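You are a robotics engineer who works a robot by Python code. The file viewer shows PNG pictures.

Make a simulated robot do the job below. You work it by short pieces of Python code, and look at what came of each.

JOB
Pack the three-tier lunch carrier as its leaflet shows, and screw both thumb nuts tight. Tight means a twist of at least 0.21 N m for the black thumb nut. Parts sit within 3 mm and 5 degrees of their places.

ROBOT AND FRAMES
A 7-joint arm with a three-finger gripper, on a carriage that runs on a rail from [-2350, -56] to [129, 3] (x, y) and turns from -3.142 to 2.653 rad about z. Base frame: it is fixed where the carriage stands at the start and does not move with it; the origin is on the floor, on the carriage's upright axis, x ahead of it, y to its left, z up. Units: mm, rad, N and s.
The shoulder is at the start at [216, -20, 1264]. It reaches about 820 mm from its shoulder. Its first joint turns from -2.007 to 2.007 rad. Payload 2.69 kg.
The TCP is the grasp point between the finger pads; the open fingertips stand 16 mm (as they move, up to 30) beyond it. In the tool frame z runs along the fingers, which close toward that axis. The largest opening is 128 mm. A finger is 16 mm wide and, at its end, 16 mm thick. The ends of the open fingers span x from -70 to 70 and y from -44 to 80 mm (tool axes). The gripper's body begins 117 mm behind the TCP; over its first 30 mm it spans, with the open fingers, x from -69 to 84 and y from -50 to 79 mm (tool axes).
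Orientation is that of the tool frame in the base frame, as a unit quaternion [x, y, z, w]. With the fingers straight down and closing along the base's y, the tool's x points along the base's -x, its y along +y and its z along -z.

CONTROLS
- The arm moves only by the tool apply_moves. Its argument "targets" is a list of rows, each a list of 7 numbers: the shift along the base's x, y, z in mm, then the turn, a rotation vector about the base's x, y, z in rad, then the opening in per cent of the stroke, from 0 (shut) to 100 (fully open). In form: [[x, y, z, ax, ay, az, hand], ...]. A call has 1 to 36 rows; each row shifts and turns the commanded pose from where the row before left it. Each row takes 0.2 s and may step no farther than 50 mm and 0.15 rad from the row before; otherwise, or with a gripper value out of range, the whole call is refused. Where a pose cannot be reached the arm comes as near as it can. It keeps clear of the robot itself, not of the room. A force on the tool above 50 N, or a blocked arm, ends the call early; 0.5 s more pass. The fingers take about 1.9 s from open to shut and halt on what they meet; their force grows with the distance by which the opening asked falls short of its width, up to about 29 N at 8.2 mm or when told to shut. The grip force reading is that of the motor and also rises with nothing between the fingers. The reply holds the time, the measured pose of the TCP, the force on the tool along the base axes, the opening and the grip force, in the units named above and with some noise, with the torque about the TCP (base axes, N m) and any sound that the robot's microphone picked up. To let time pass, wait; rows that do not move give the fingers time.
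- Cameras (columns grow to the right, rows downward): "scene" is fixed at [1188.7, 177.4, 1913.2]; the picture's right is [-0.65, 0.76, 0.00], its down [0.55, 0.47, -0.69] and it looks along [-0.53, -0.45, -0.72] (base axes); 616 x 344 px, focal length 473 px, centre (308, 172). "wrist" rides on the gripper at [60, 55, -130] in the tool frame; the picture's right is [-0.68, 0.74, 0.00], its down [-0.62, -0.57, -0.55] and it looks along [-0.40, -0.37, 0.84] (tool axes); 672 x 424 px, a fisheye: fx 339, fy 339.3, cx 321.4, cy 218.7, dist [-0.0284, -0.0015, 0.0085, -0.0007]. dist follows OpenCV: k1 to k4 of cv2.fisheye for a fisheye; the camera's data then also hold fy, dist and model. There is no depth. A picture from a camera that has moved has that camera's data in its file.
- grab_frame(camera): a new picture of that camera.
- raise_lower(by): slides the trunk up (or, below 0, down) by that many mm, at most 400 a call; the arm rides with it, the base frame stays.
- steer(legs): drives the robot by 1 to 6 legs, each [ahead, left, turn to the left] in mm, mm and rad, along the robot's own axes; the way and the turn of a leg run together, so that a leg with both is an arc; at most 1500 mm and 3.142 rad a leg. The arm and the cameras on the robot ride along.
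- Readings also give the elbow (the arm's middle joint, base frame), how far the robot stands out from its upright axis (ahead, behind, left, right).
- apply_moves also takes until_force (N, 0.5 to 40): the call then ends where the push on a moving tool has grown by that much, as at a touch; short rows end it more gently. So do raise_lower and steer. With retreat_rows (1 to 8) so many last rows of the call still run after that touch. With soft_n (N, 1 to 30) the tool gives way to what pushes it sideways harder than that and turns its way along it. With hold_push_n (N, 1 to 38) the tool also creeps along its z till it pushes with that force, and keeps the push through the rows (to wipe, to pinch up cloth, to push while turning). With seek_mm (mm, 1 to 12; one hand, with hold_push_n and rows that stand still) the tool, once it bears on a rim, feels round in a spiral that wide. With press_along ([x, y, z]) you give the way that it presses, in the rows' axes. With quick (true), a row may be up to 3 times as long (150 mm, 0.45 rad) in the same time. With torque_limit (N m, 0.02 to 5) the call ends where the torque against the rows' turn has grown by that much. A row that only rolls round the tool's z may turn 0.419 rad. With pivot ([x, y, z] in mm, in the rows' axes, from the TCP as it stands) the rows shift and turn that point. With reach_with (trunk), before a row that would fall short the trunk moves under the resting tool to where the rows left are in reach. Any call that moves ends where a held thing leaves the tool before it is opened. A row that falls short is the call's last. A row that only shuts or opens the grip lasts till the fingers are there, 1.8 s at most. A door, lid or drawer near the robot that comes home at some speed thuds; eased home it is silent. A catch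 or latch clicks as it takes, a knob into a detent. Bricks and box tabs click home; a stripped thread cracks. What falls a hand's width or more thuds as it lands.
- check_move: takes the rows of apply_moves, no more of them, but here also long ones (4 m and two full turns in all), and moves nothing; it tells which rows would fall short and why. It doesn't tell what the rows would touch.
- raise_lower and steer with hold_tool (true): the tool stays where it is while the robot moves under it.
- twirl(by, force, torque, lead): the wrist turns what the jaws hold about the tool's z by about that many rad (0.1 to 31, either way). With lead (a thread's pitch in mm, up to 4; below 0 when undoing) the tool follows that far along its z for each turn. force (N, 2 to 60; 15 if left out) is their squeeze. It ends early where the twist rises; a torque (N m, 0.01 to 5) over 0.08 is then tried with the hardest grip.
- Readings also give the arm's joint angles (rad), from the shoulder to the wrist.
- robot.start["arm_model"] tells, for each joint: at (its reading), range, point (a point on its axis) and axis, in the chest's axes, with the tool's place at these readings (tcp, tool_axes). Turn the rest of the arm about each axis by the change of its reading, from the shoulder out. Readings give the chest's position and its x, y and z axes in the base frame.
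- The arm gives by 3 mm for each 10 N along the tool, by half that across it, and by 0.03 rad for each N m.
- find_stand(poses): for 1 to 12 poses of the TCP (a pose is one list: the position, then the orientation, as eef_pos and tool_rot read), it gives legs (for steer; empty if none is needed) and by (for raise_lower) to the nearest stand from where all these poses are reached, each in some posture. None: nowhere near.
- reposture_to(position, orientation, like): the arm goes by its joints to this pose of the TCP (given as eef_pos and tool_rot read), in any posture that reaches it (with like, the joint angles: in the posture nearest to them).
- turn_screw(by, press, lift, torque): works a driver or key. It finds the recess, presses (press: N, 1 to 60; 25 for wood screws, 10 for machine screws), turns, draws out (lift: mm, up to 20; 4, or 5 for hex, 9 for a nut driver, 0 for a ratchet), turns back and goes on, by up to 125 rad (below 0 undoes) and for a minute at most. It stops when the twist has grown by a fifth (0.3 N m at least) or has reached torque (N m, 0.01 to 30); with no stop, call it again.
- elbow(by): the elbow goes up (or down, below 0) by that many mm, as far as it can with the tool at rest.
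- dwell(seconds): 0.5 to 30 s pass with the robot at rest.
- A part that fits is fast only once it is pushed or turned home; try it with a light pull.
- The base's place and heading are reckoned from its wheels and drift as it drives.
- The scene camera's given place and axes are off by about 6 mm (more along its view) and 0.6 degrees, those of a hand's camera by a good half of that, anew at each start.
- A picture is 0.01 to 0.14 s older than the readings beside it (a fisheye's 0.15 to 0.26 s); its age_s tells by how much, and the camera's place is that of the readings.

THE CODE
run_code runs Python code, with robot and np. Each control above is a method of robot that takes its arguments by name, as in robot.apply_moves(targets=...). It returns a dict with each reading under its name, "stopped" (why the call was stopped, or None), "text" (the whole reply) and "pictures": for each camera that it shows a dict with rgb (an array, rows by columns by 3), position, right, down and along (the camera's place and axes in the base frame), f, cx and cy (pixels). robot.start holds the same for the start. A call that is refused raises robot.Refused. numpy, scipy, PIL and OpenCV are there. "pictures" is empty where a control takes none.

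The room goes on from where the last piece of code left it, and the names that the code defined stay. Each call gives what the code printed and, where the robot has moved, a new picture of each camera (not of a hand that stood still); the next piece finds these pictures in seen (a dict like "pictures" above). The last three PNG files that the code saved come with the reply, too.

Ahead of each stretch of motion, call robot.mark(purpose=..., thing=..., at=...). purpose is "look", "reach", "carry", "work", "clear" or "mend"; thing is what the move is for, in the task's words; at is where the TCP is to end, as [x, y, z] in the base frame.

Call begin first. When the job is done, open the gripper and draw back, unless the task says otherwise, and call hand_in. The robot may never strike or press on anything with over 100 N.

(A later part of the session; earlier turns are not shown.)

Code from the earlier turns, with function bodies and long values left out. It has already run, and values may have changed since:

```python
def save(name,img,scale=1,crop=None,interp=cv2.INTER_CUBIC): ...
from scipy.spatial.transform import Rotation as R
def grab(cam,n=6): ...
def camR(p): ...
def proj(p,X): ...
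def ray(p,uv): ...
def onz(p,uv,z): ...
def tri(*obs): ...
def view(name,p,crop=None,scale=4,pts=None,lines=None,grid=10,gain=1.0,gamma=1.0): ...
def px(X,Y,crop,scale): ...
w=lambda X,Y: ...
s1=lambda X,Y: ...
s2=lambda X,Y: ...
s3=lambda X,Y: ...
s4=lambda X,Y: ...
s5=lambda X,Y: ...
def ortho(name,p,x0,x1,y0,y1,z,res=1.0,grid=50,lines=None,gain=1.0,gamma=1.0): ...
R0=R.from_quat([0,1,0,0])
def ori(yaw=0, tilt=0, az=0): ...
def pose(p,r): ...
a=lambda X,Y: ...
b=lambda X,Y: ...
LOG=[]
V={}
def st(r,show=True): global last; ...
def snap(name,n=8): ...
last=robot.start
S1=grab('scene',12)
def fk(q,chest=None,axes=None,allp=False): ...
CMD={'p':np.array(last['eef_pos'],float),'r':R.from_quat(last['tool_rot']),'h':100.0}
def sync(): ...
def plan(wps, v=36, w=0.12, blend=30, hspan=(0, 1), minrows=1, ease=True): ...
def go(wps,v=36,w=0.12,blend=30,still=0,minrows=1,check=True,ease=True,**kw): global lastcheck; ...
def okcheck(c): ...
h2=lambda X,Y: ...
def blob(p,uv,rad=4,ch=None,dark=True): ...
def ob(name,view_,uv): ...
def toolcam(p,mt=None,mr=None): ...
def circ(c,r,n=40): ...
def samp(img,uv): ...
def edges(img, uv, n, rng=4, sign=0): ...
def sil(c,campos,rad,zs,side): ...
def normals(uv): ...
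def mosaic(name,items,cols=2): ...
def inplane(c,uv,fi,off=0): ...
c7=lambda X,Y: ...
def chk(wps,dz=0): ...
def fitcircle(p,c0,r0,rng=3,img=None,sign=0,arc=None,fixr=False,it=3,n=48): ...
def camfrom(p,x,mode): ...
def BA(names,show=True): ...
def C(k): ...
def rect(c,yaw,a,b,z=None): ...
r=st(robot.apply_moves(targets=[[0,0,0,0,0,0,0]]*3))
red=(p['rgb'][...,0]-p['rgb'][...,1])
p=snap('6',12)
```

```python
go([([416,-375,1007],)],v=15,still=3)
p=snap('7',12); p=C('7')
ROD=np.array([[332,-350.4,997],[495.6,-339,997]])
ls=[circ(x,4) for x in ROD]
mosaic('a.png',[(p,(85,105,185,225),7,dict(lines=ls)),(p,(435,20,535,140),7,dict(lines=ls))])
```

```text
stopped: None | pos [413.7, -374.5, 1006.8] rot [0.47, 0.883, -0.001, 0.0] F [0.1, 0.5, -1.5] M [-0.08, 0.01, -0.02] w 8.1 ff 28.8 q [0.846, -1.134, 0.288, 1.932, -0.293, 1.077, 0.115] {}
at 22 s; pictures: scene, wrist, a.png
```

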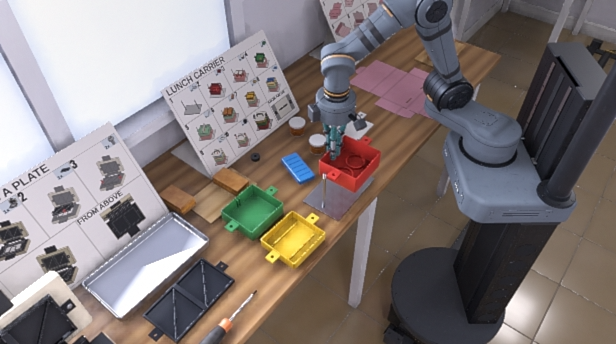

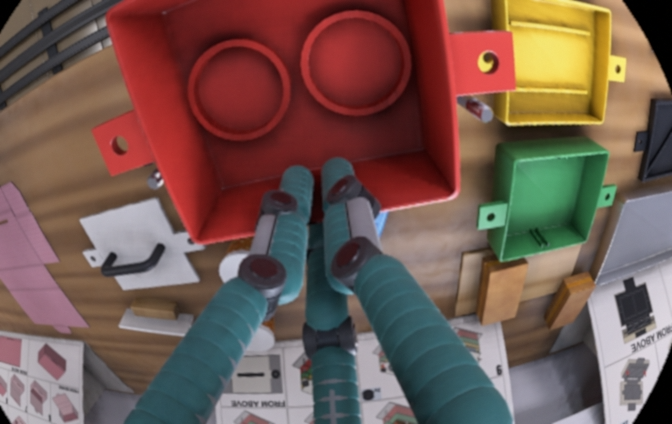

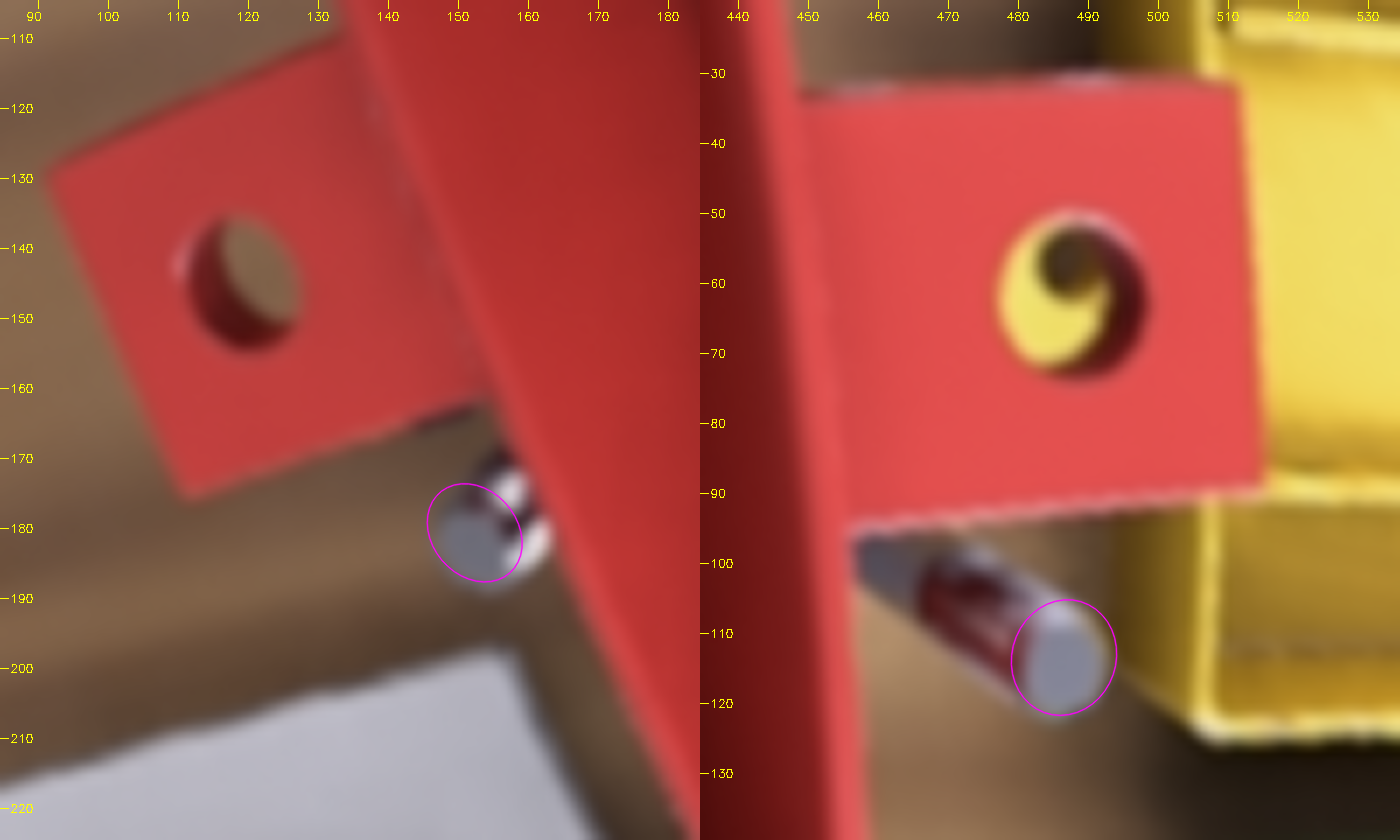

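```python
p=C('7')
def pairz(p,uv1,uv2,D,z0):
    a=onz(p,[uv1,uv2],z0); d=np.linalg.norm(a[0]-a[1]); z=p['position'][2]-(p['position'][2]-z0)*D/d; return onz(p,[uv1,uv2],z)
u1=px(476,546,(85,105),7); u2=px(1066-700,668,(435,20),7)
RD=pairz(p,u1,u2,164,997); print(RD)
p5=C('5'); Hh=pairz(p5,proj(p5,[32.048,-349.159,902])[0],proj(p5,[197.491,-347.868,902])[0],164,902); HT=p5['rot'].inv().apply(Hh-p5['tcp']); print(HT)
def align(HT,RD,zrim):
    # tool pose (upright) that puts in-hand holes HT on the rods RD
    h=R0.apply(HT); dv=h[1]-h[0]; dr=RD[1]-RD[0]; yaw=np.degrees(np.arctan2(dr[1],dr[0])-np.arctan2(dv[1],dv[0])); r=ori(yaw)
    pos=np.r_[RD.mean(0)[:2],zrim]-r.apply(HT.mean(0)); return pos,r,yaw
def herr(HT,RD):
    h=np.array(last['eef_pos'])+R.from_quat(last['tool_rot']).apply(HT); return h-RD
pos,r_,yaw=align(HT,RD,RD[0,2]+7); print(pos,yaw)
sync(); go([(pos,r_)],v=10,still=3); print(herr(HT,RD))
p=snap('8',8); p=C('8'); ls=[circ(x,3.2) for x in RD]
mosaic('a.png',[(p,(85,105,165,185),8,dict(lines=ls)),(p,(445,20,525,100),8,dict(lines=ls))])
```

```text
[[ 332.008 -351.3    997.368]
 [ 495.591 -339.617  997.368]]
[[ 88.911 -43.949  -0.449]
 [  7.389  98.354  -0.615]]
[ 418.069 -400.596 1003.836] -56.10771171040706
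stopped: None | pos [418.1, -399.7, 1001.9] rot [0.471, 0.882, 0.004, -0.001] F [0.1, -0.8, -1.7] M [-0.09, 0.02, 0.01] w 8.1 ff 29.1 q [0.841, -1.065, 0.351, 1.854, -0.29, 1.103, 0.038] {}
[[0.114 1.039 5.205]
 [0.133 0.756 5.79 ]]
at 23 s; pictures: scene, wrist, a.png
```

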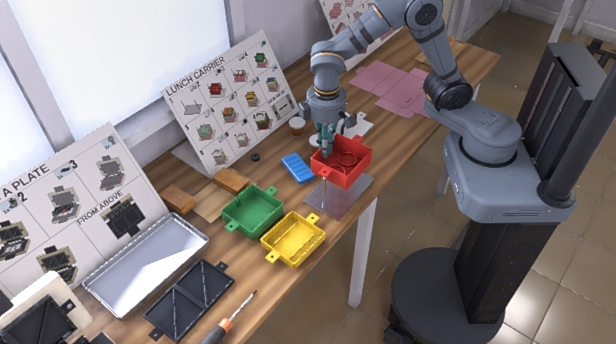

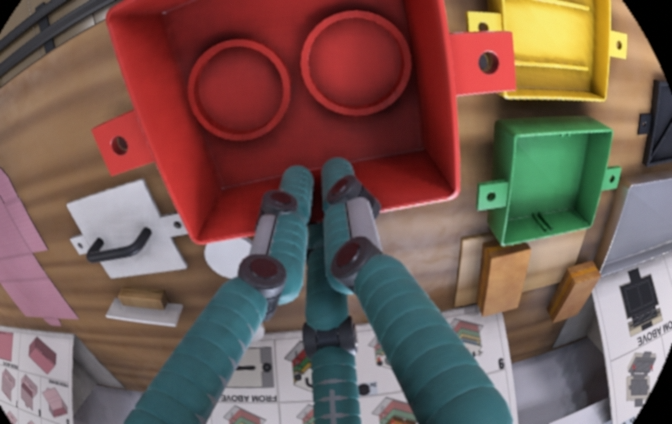

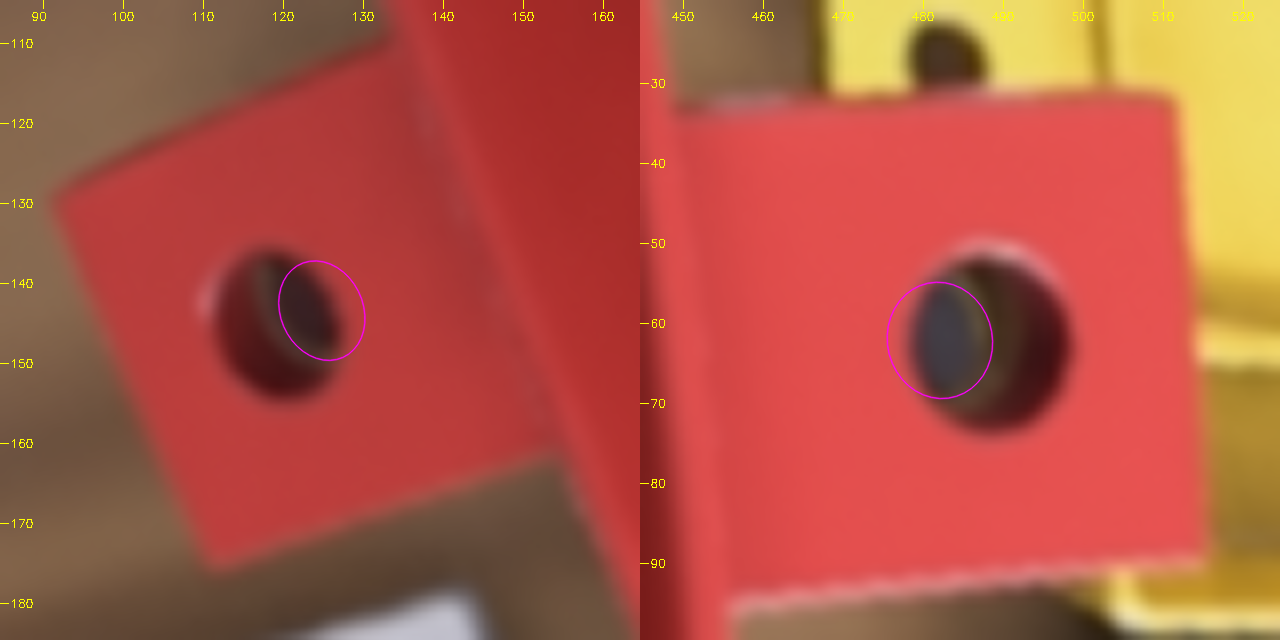

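```python
c0=CMD['p'].copy()
go([(c0+[0,-0.7,-2],),(c0+[0,-0.7,-97],)],v=5,blend=1,ease=False,until_force=5)
st(robot.dwell(seconds=0.5)); print(last['text'],herr(HT,RD))
p=snap('9',8); view('a.png',p,None,2,grid=50)
```

```text
stopped: stopped in row 4: the held thing left the tool; the commanded pose is now the measured one | pos [418.2, -400.9, 986.2] rot [0.47, 0.882, 0.005, -0.002] F [-0.6, -0.4, -0.4] M [0.01, 0.02, 0.03] w 2.5 ff 28.5 q [0.848, -1.07, 0.384, 1.876, -0.267, 1.037, 0.054] {}
stopped: None | pos [418.2, -400.9, 986.2] rot [0.47, 0.882, 0.005, -0.002] F [0.1, -0.6, -1.1] M [0.02, -0.01, 0.02] w 2.5 ff 28.5 q [0.848, -1.07, 0.384, 1.876, -0.267, 1.037, 0.054] {}
time_s: 25.0
eef_pos: [418.2, -400.9, 986.2]
tool_rot: [0.47, 0.882, 0.005, -0.002]
contact_force: [0.1, -0.6, -1.1]
mean force: [0.12, 0.2, -0.03]
moment: [0.02, -0.01, 0.02]
gripper_width: 2.5
finger_force: 28.5
joint angles: [0.848, -1.07, 0.384, 1.876, -0.267, 1.037, 0.054]
elbow: [257.2, -280.7, 1387.6]
trunk travel left (down, up): [-751.0, 239.0]
robot x, y, heading: [126.7, 5.0, -0.86]
stands out: [568.0, 1795.0, 242.0, 2158.0]
chest position: [127.7, 2.3, 1135.7]
chest axes: [[0.6509, -0.7591, 0.0001], [0.7591, 0.6509, 0.0], [0.0, 0.0, 1.0]] [[  0.127  -0.316 -10.291]
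 [  0.126  -0.31   -9.809]]
at 25 s; pictures: scene, wrist, a.png
```

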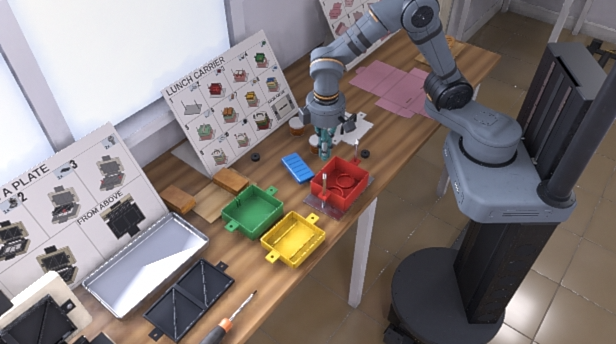

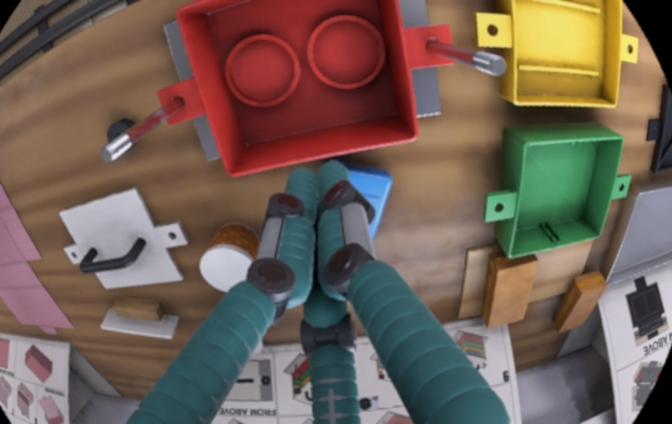

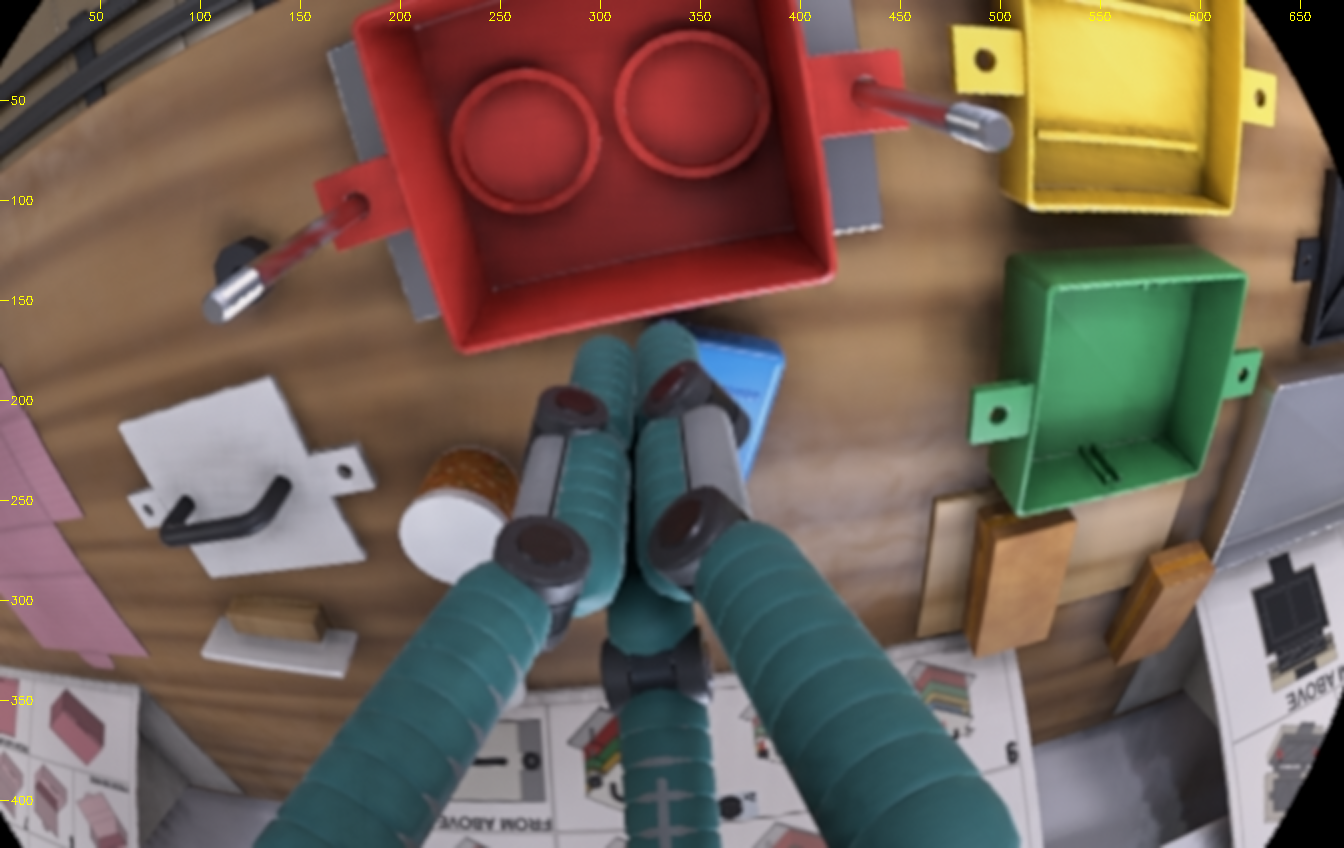

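```python
print(LOG[-2]['text'])
p=C('9')
print(pairz(p,h2(354,209),h2(866,93),164,910)); print(pairz(p,h2(464,353),h2(835,280),131,910)); print(pairz(p,h2(218,307),h2(995,132),164,997))
print(onz(p,[h2(327,52),h2(417,322),h2(883,229)],855))
S2=grab('scene',8)
mosaic('a.png',[(S1,(290,125,390,235),7),(S2,(290,125,390,235),7)])
view('b.png',p,(90,0,520,200),3.3)
```

```text
time_s: 24.5
eef_pos: [418.2, -400.9, 986.2]
tool_rot: [0.47, 0.882, 0.005, -0.002]
contact_force: [-0.6, -0.4, -0.4]
moment: [0.01, 0.02, 0.03]
gripper_width: 2.5
finger_force: 28.5
joint angles: [0.848, -1.07, 0.384, 1.876, -0.267, 1.037, 0.054]
elbow: [257.2, -280.7, 1387.6]
joints allow a turn about the tool's z of: [2.967, -2.967]
trunk travel left (down, up): [-751.0, 239.0]
robot x, y, heading: [126.7, 5.0, -0.86]
stands out: [569.0, 1795.0, 242.0, 2158.0]
chest position: [127.6, 2.3, 1135.7]
chest axes: [[0.6509, -0.7591, 0.0], [0.7591, 0.6509, 0.0001], [-0.0001, 0.0, 1.0]]
stopped in row 4: the held thing left the tool; the commanded pose is now the measured one
[[ 331.729 -351.546  912.904]
 [ 495.296 -339.643  912.904]]
[[ 353.126 -412.475  904.875]
 [ 483.812 -403.407  904.875]]
[[ 331.879 -351.687  996.062]
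 [ 495.467 -340.071  996.062]]
[[ 308.208 -291.272  855.   ]
 [ 317.43  -415.511  855.   ]
 [ 517.929 -401.733  855.   ]]
at 25 s; pictures: a.png, b.png
```

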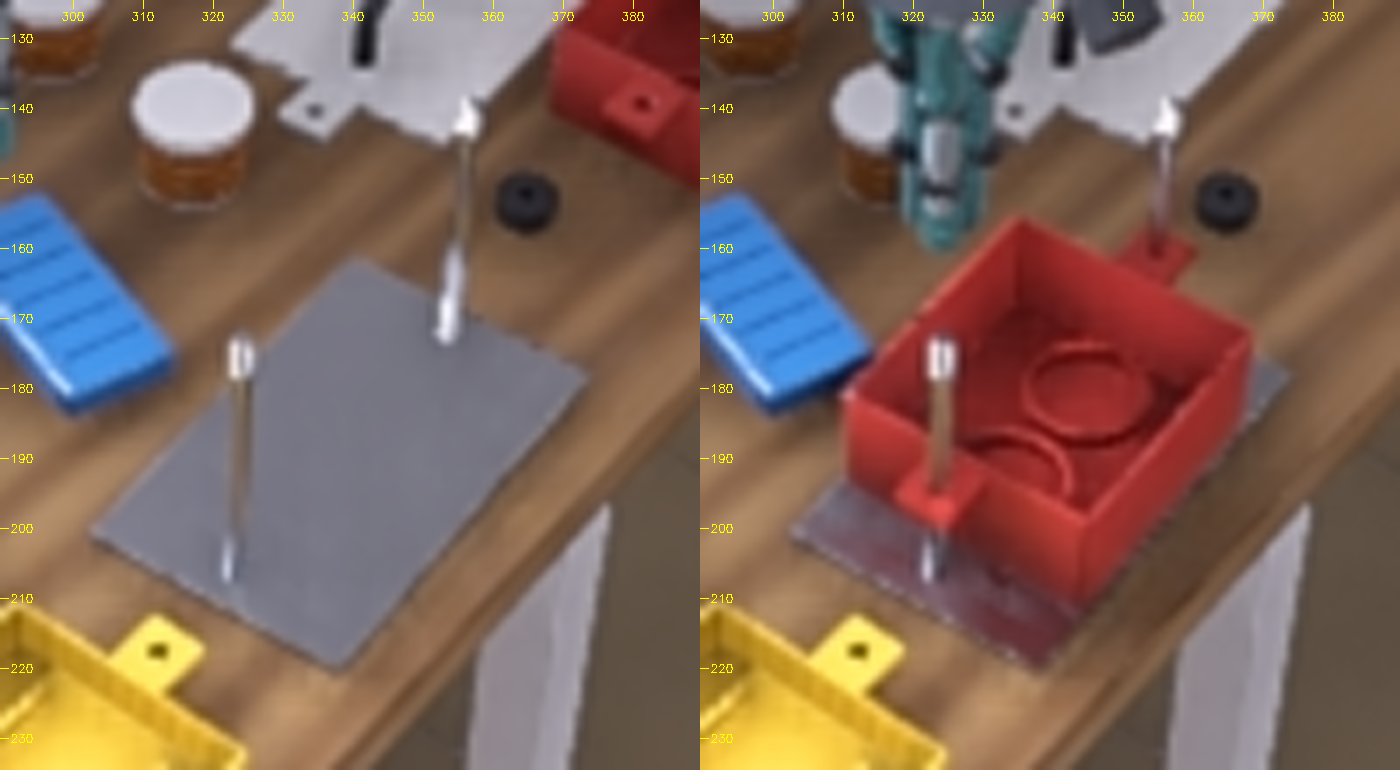

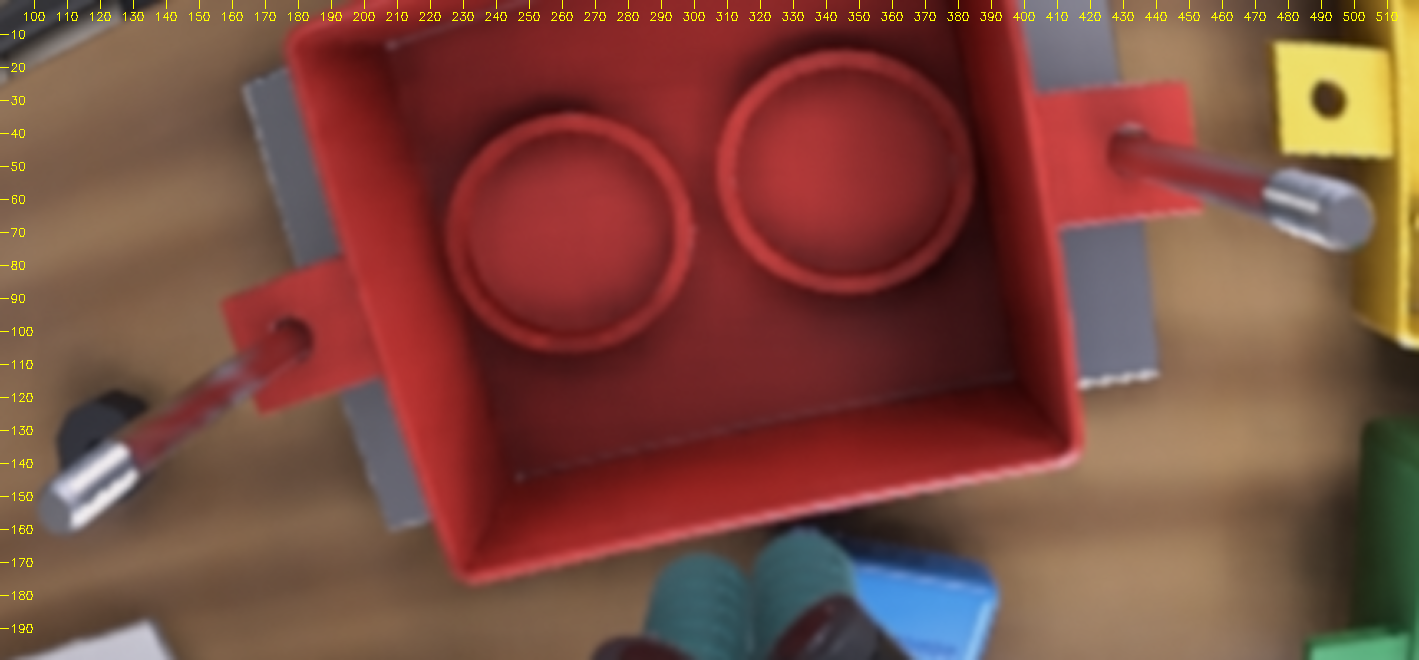

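```python
for k,zs,xys in [('4',(856,860,864),[(524,123),(707,82)]),('5',(856,860,864),[(478,181),(712,125)]),('2',(856,860,864),[(209,111)]),('3',(856,860,864),[(569,92),(683,67)]),('9',(862,866),[(526,141),(692,104)])]:
    p=C(k)
    for z in zs:
        for xy in xys:
            c,r_,e=fitcircle(p,onz(p,h2(*xy),z)[0],28.5,rng=3,img=p['rgb'][...,0],sign=-1); c2,r2,e2=fitcircle(p,c,r_-3.5,rng=2,img=p['rgb'][...,0],sign=1); print(k,c,round(r_,2),round(e,2),c2,round(r2,2))
P1=np.array([318.7,-504.4,895.4])
def potl(c): return [circ(c,27.3),circ(c-[0,0,6],27.3),circ(c-[0,0,45],24)]
mosaic('a.png',[(C('5'),(545,205,645,305),7,dict(lines=potl(P1))),(C('5'),(545,205,645,305),7),(C('4'),(520,160,620,260),7,dict(lines=potl(P1))),(C('9'),(180,205,280,305),7,dict(lines=potl(P1)))])
```

```text
4 [  82.09 -346.74  856.  ] 28.23 0.08 [  82.06  -346.862  856.   ] 24.5
4 [ 145.556 -346.269  856.   ] 28.19 0.05 [ 145.49  -346.334  856.   ] 24.41
4 [  82.871 -346.45   860.   ] 27.74 0.08 [  82.84  -346.569  860.   ] 24.08
4 [ 145.242 -345.986  860.   ] 27.71 0.05 [ 145.159 -346.053  860.   ] 23.98
4 [  83.651 -346.159  864.   ] 27.25 0.07 [  83.621 -346.276  864.   ] 23.65
4 [ 144.928 -345.702  864.   ] 27.22 0.05 [ 144.845 -345.767  864.   ] 23.56
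5 [  82.033 -349.377  856.   ] 28.57 0.07 [  81.961 -349.467  856.   ] 24.82
5 [ 146.27  -348.912  856.   ] 28.53 0.03 [ 146.26  -348.955  856.   ] 24.75
5 [  83.216 -348.807  860.   ] 27.92 0.06 [  83.145 -348.895  860.   ] 24.26
5 [ 145.992 -348.352  860.   ] 27.89 0.03 [ 145.982 -348.394  860.   ] 24.19
5 [  84.397 -348.238  864.   ] 27.27 0.06 [  84.329 -348.324  864.   ] 23.69
5 [ 145.714 -347.792  864.   ] 27.24 0.03 [ 145.703 -347.834  864.   ] 23.63
2 [  78.807 -347.404  856.   ] 28.25 0.11 [  78.702 -347.432  856.   ] 23.96
2 [  81.571 -346.549  860.   ] 27.96 0.11 [  81.467 -346.575  860.   ] 23.71
2 [  84.333 -345.692  864.   ] 27.66 0.1 [  84.228 -345.717  864.   ] 23.46
3 [  81.902 -346.735  856.   ] 28.14 0.09 [  81.741 -346.907  856.   ] 24.29
3 [ 144.851 -346.252  856.   ] 28.04 0.07 [ 144.778 -346.272  856.   ] 24.06
3 [  82.374 -346.561  860.   ] 27.84 0.08 [  82.214 -346.728  860.   ] 24.04
3 [ 144.667 -346.079  860.   ] 27.74 0.07 [ 144.636 -346.099  860.   ] 23.83
3 [  82.849 -346.377  864.   ] 27.54 0.09 [  82.69  -346.546  864.   ] 23.78
3 [ 144.48  -345.907  864.   ] 27.45 0.07 [ 144.449 -345.926  864.   ] 23.58
9 [ 381.23  -348.034  862.   ] 28.47 0.07 [ 381.282 -348.216  862.   ] 24.76
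9 [ 445.249 -343.606  862.   ] 28.52 0.05 [ 445.23 -343.68  862.  ] 24.78
9 [ 382.015 -347.631  866.   ] 28.02 0.07 [ 382.066 -347.809  866.   ] 24.37
9 [ 445.025 -343.271  866.   ] 28.07 0.05 [ 445.009 -343.343  866.   ] 24.39
at 25 s; pictures: a.png
```

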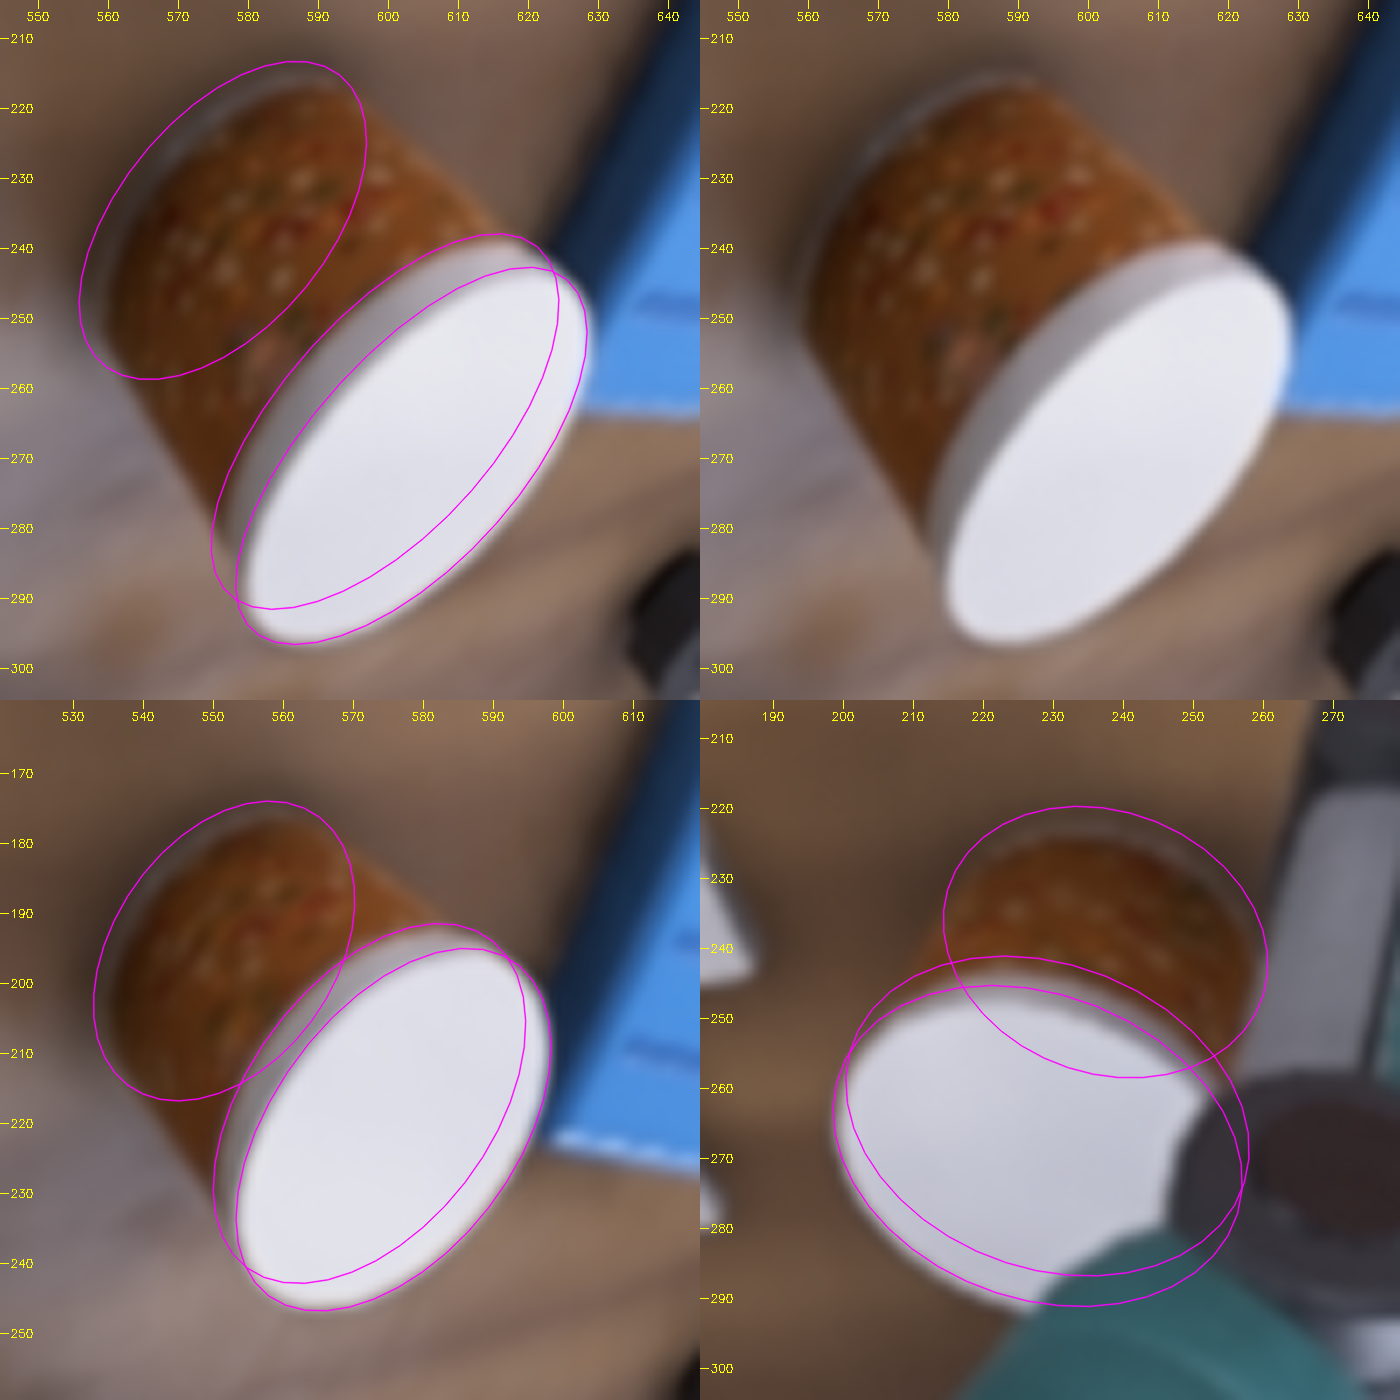

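```python
def grip(h,n=2):
    r=st(robot.apply_moves(targets=[[0,0,0,0,0,0,float(h)]]*n)); CMD['h']=float(h); return r
robot.mark(purpose='reach',thing='first sauce pot',at=[319,-505,905])
sync()
go([([318.7,-505,958],ori(-86),58),([318.7,-505,905],None,58)],v=25,blend=25,still=1)
grip(30)
p=snap('10',8); view('a.png',p,None,2,grid=50)
```

```text
stopped: None | pos [320.1, -503.8, 906.1] rot [0.682, 0.731, 0.001, 0.0] F [0.1, 0.7, 0.2] M [-0.02, 0.02, 0.01] w 74.5 ff 0.1 q [0.993, -0.852, 0.625, 1.847, -0.202, 0.782, 0.293] {}
stopped: None | pos [320.1, -503.8, 906.3] rot [0.682, 0.731, 0.001, 0.0] F [0.4, 0.3, 0.0] M [0.02, -0.05, 0.0] w 51.9 ff 28.4 q [0.993, -0.852, 0.623, 1.847, -0.201, 0.782, 0.293] {}
at 29 s; pictures: scene, wrist, a.png
```

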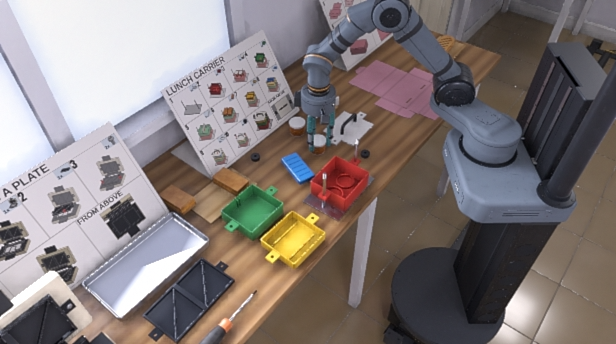

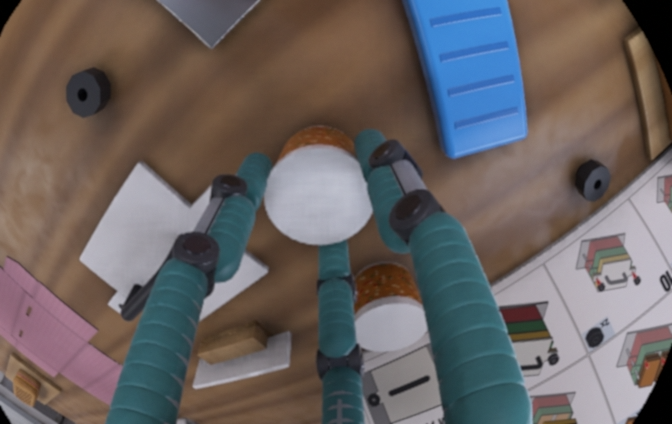

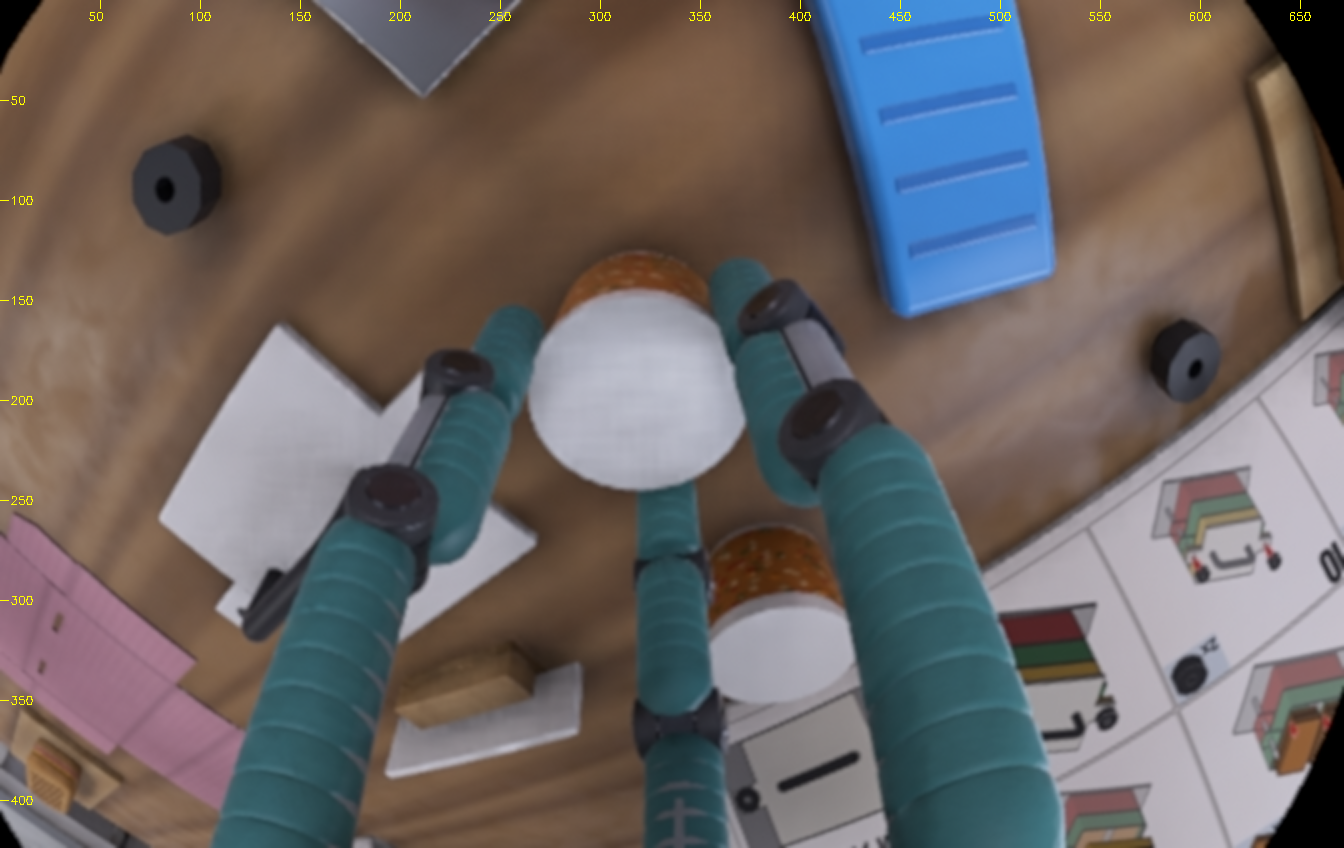

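```python
p=C('10')
for z in (893,895,897):
    c,r_,e=fitcircle(p,onz(p,h2(638,390),z)[0],26.3,rng=4,img=p['rgb'][...,0],sign=-1); print(c,r_,e,p['rot'].inv().apply(c-p['tcp']))
robot.mark(purpose='carry',thing='first sauce pot',at=[383,-347,915])
sync()
go([([320,-504,960],),([384,-440,982],),([382.8,-347.2,982],ori(-86)),([382.8,-347.2,945],)],v=28,blend=22,still=3)
p=snap('11',8); p=C('11'); RING=np.array([[382.8,-347.2,870],[444.8,-343,870]])
view('a.png',p,(100,0,600,330),2.8,lines=[circ(x,27.5) for x in RING]+[circ(x,24) for x in RING]+[circ([*p['tcp'][:2],870],5)],grid=50)
```

```text
[ 320.338 -503.664  893.   ] 26.741051213454824 0.1050620828836415 [ 0.101  0.227 13.3  ]
[ 319.874 -503.786  895.   ] 27.255628131549813 0.24579653002989055 [ 0.015 -0.241 11.3  ]
[ 320.665 -502.972  897.   ] 26.956946094485783 0.25611646501437946 [0.774 0.607 9.302]
stopped: None | pos [381.7, -347.4, 944.3] rot [0.682, 0.732, -0.001, 0.0] F [-0.3, -0.2, -1.5] M [0.0, -0.04, -0.03] w 51.9 ff 28.6 q [0.883, -1.192, 0.319, 2.215, -0.187, 0.705, 0.771] {}
at 32 s; pictures: scene, wrist, a.png
```

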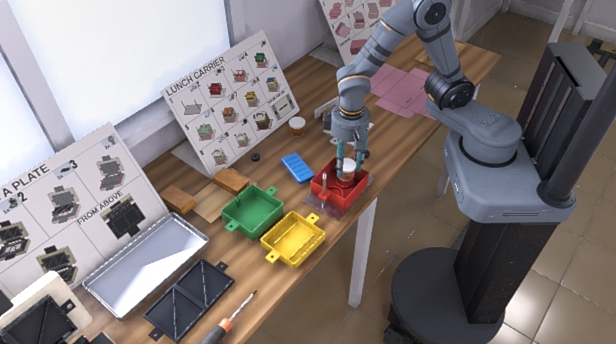

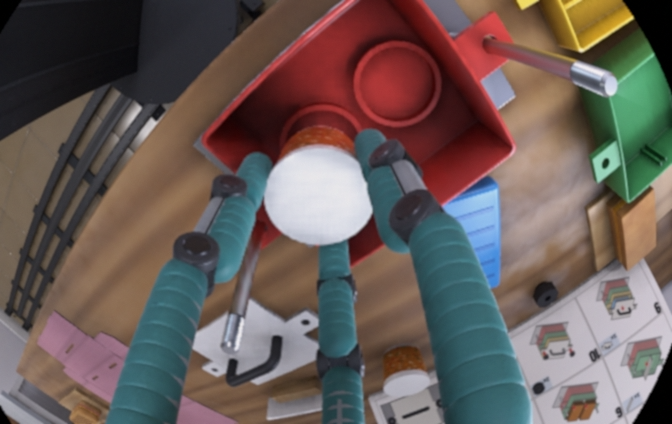

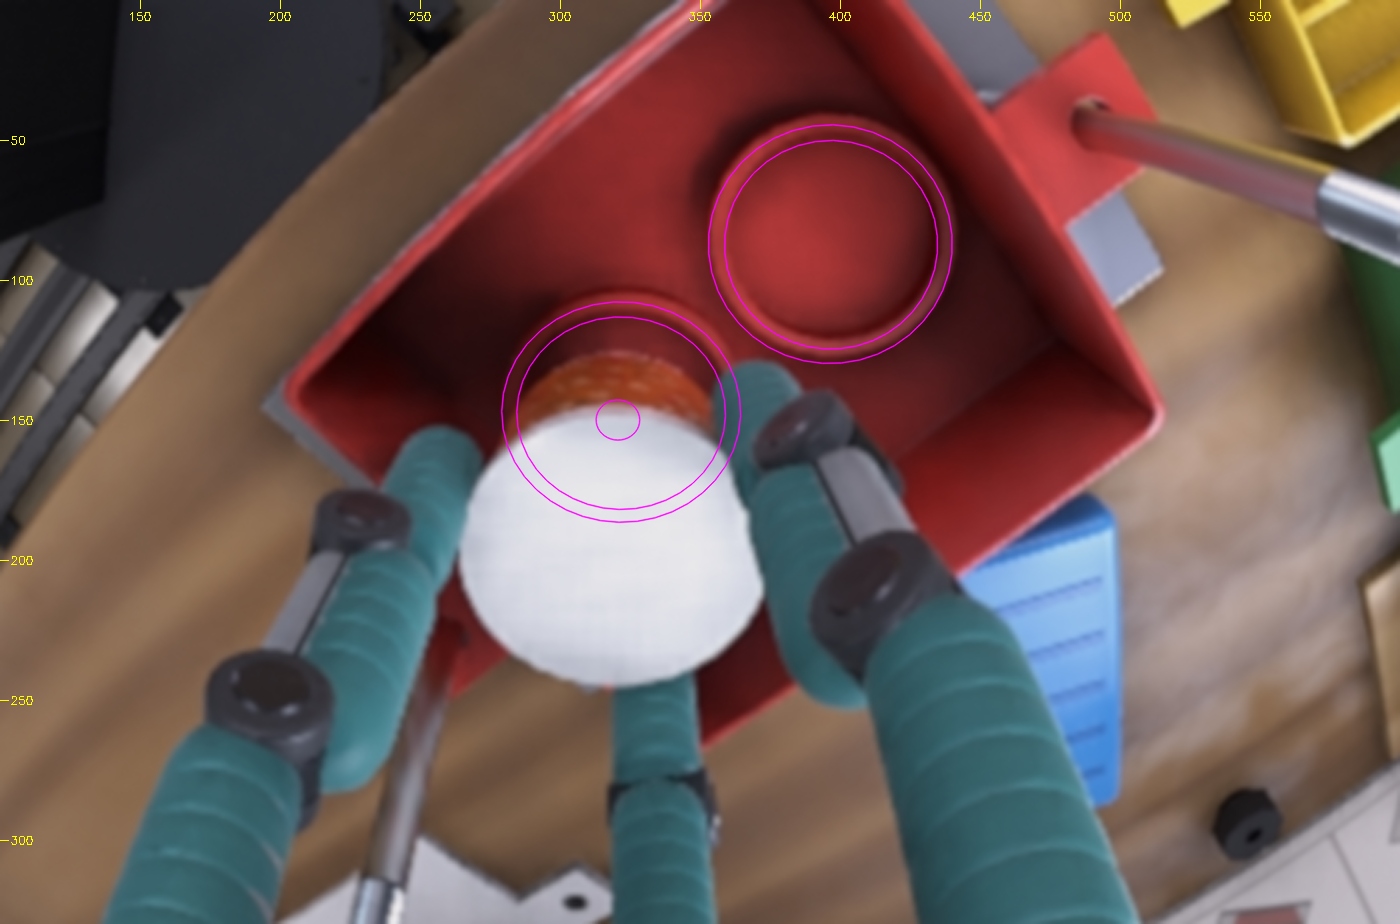

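```python
p=C('11')
for z in (862,866,870):
    c,r_,e=fitcircle(p,onz(p,(397.5,83),z)[0],27.7,rng=2.5,img=p['rgb'][...,0],sign=-1); c2,r2,e2=fitcircle(p,c,r_-3.7,rng=2,img=p['rgb'][...,0],sign=1); print(c,r_,e,c2,r2,e2)
k11=lambda X,Y:px(X,Y,(100,0),2.8)
print(pairz(p,k11(283,396),k11(1166,415),176,909))
print(pairz(p,(230,348),(610,87),164,997))
print(pairz(p,k11(455,633),k11(1093,116),164,909))
print(onz(p,[k11(262,406),k11(1164,271)],857))
print(V['11']['position']-p['position'],(R.from_matrix(camR(V['11']).T)*R.from_matrix(camR(p).T).inv()).as_rotvec())
p=V['11']
print(pairz(p,k11(283,396),k11(1166,415),176,909))
print(pairz(p,(230,348),(610,87),164,997))
```

```text
[ 447.001 -343.843  862.   ] 28.74667519743676 0.06210991588420356 [ 446.955 -343.85   862.   ] 24.9301266997113 0.05699220321756826
[ 446.738 -342.716  866.   ] 28.20315205620017 0.05978831069199586 [ 446.693 -342.723  866.   ] 24.459066694548007 0.054417820370687764
[ 446.476 -341.59   870.   ] 27.65768400421336 0.056769125332650106 [ 446.43  -341.595  870.   ] 23.987806448199144 0.056751847044647974
[[ 346.21  -290.373  910.814]
 [ 484.578 -399.139  910.814]]
[[ 333.506 -350.639  996.938]
 [ 497.141 -339.702  996.938]]
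[[ 335.212 -351.265  910.187]
 [ 498.592 -337.02   910.187]]
[[ 311.077 -290.387  857.   ]
 [ 518.472 -399.5    857.   ]]
[-0.211 -1.004  0.598] [-0.    -0.005 -0.008]
[[ 347.019 -290.733  911.454]
 [ 484.328 -400.833  911.454]]
[[ 333.534 -350.608  997.371]
 [ 497.289 -341.642  997.371]]
at 32 s; pictures: none, as the robot has not moved
```

```python
sync()
go([([384.5,-346.3,936],),([384.5,-346.3,912],)],v=3,blend=2,ease=False,until_force=3)
st(robot.dwell(seconds=0.5)); print(last['mean force'])
p=snap('12',6); view('a.png',p,(100,0,600,330),2.8,grid=50)
```

```text
stopped: stopped in row 11: the force on the tool changed by as much as was asked; the commanded pose now lies on the row's line, as far along as the tool got | pos [385.3, -346.6, 918.5] rot [0.682, 0.732, -0.001, 0.0] F [0.2, -0.1, 0.8] M [-0.03, -0.05, -0.03] w 51.9 ff 28.2 q [0.883, -1.203, 0.401, 2.234, -0.155, 0.586, 0.813] {}
stopped: None | pos [385.3, -346.6, 918.5] rot [0.682, 0.732, -0.001, 0.0] F [0.6, -0.7, 0.7] M [0.04, -0.04, -0.01] w 51.9 ff 29.1 q [0.883, -1.203, 0.401, 2.234, -0.155, 0.586, 0.813] {}
[0.26, -0.61, 0.64]
at 35 s; pictures: scene, wrist, a.png
```

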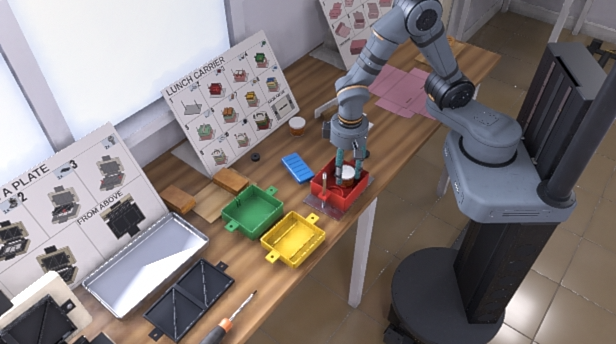

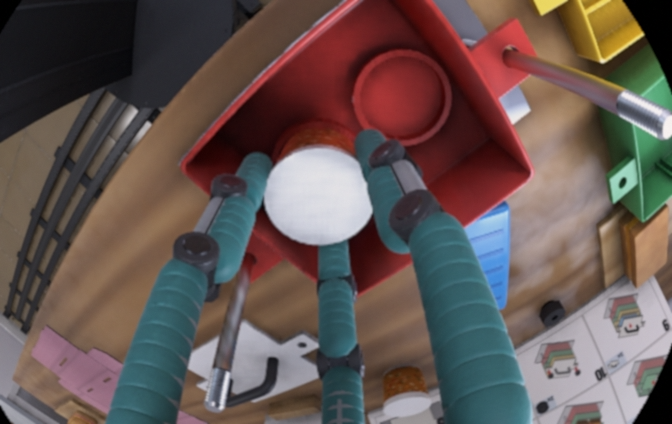

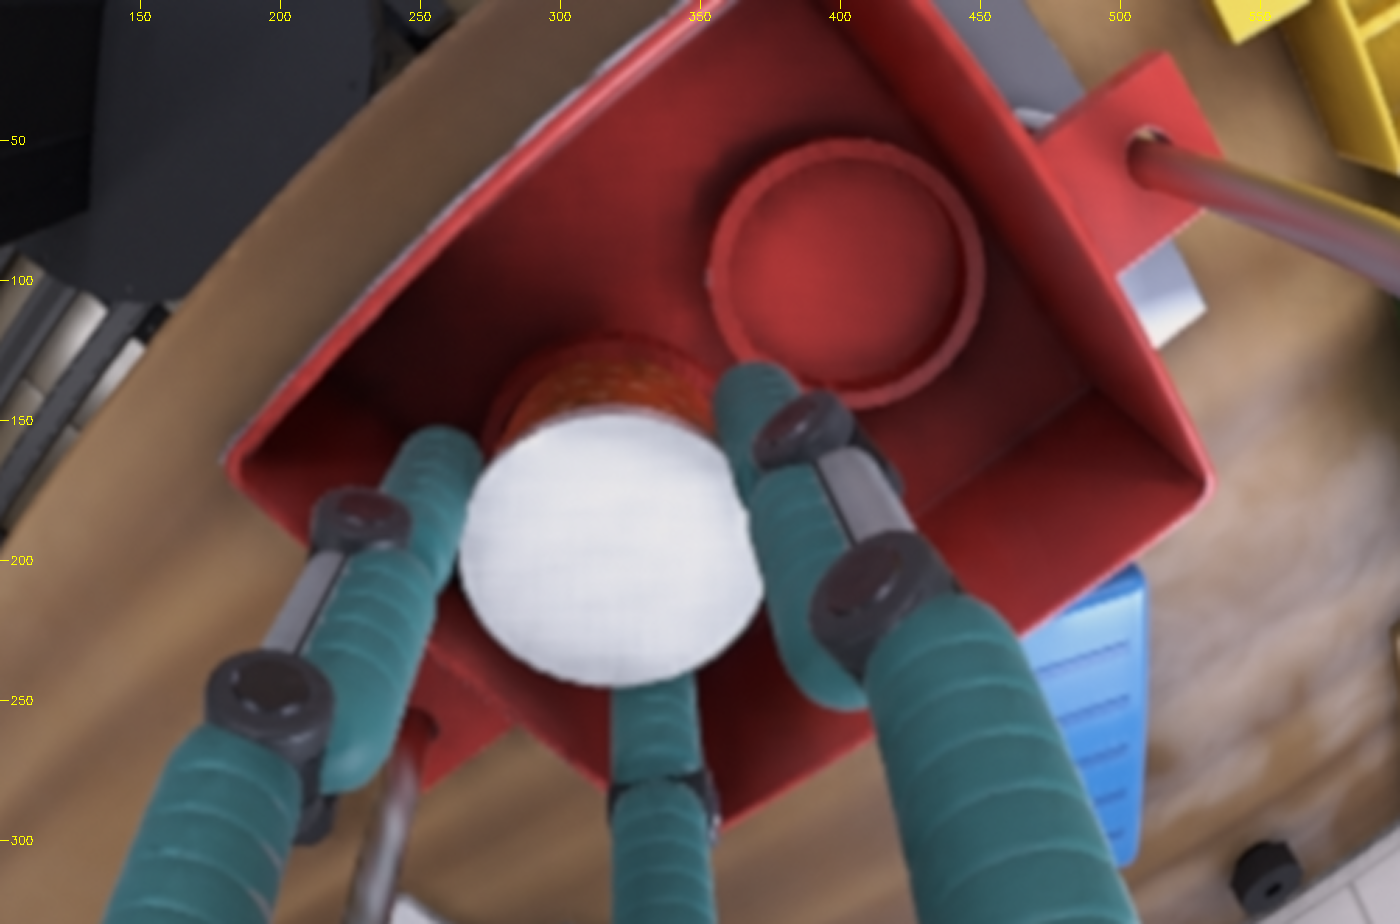

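```python
p=C('10'); c,r_,e=fitcircle(p,[295.2,-610.5,894.5],26.3,rng=3,img=p['rgb'][...,2],sign=-1); print(c,r_,e)
robot.mark(purpose='clear',thing='first sauce pot',at=[385,-347,965])
grip(48,1)
sync()
go([([385,-347,965],None,48)],v=25)
robot.mark(purpose='reach',thing='second sauce pot',at=[295,-610,914])
go([([380,-440,968],ori(-72),52),([295.5,-610.5,965],ori(-26),56),([295.5,-610.5,932],)],v=30,blend=25,still=3)
p=snap('13',6); p=C('13'); c,r_,e=fitcircle(p,[295.2,-610.5,894.5],26.3,rng=4,img=p['rgb'][...,0],sign=-1); print(c,r_,e)
view('a.png',p,None,2,grid=50,lines=[circ(c,r_)])
```

```text
[ 294.836 -613.102  894.5  ] 26.89817176922956 0.13022623159411495
stopped: None | pos [385.3, -346.6, 918.5] rot [0.682, 0.732, -0.001, 0.0] F [-0.2, -0.4, 0.5] M [-0.01, -0.01, 0.02] w 61.6 ff 0.0 q [0.883, -1.203, 0.401, 2.236, -0.155, 0.586, 0.813] {}
stopped: None | pos [383.4, -345.0, 964.9] rot [0.682, 0.732, -0.001, 0.001] F [0.1, 0.9, -0.8] M [-0.05, 0.01, 0.01] w 61.6 ff 0.2 q [0.857, -1.171, 0.26, 2.197, -0.209, 0.792, 0.749] {}
stopped: None | pos [295.5, -611.4, 930.0] rot [0.225, 0.974, -0.002, 0.0] F [0.2, 1.0, 0.8] M [0.01, 0.02, -0.02] w 72.3 ff 0.0 q [0.92, -0.585, 0.799, 1.353, -0.318, 1.157, -1.056] {}
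[ 295.624 -611.877  894.5  ] 27.021118048477224 0.18301186252525525
at 40 s; pictures: scene, wrist, a.png
```

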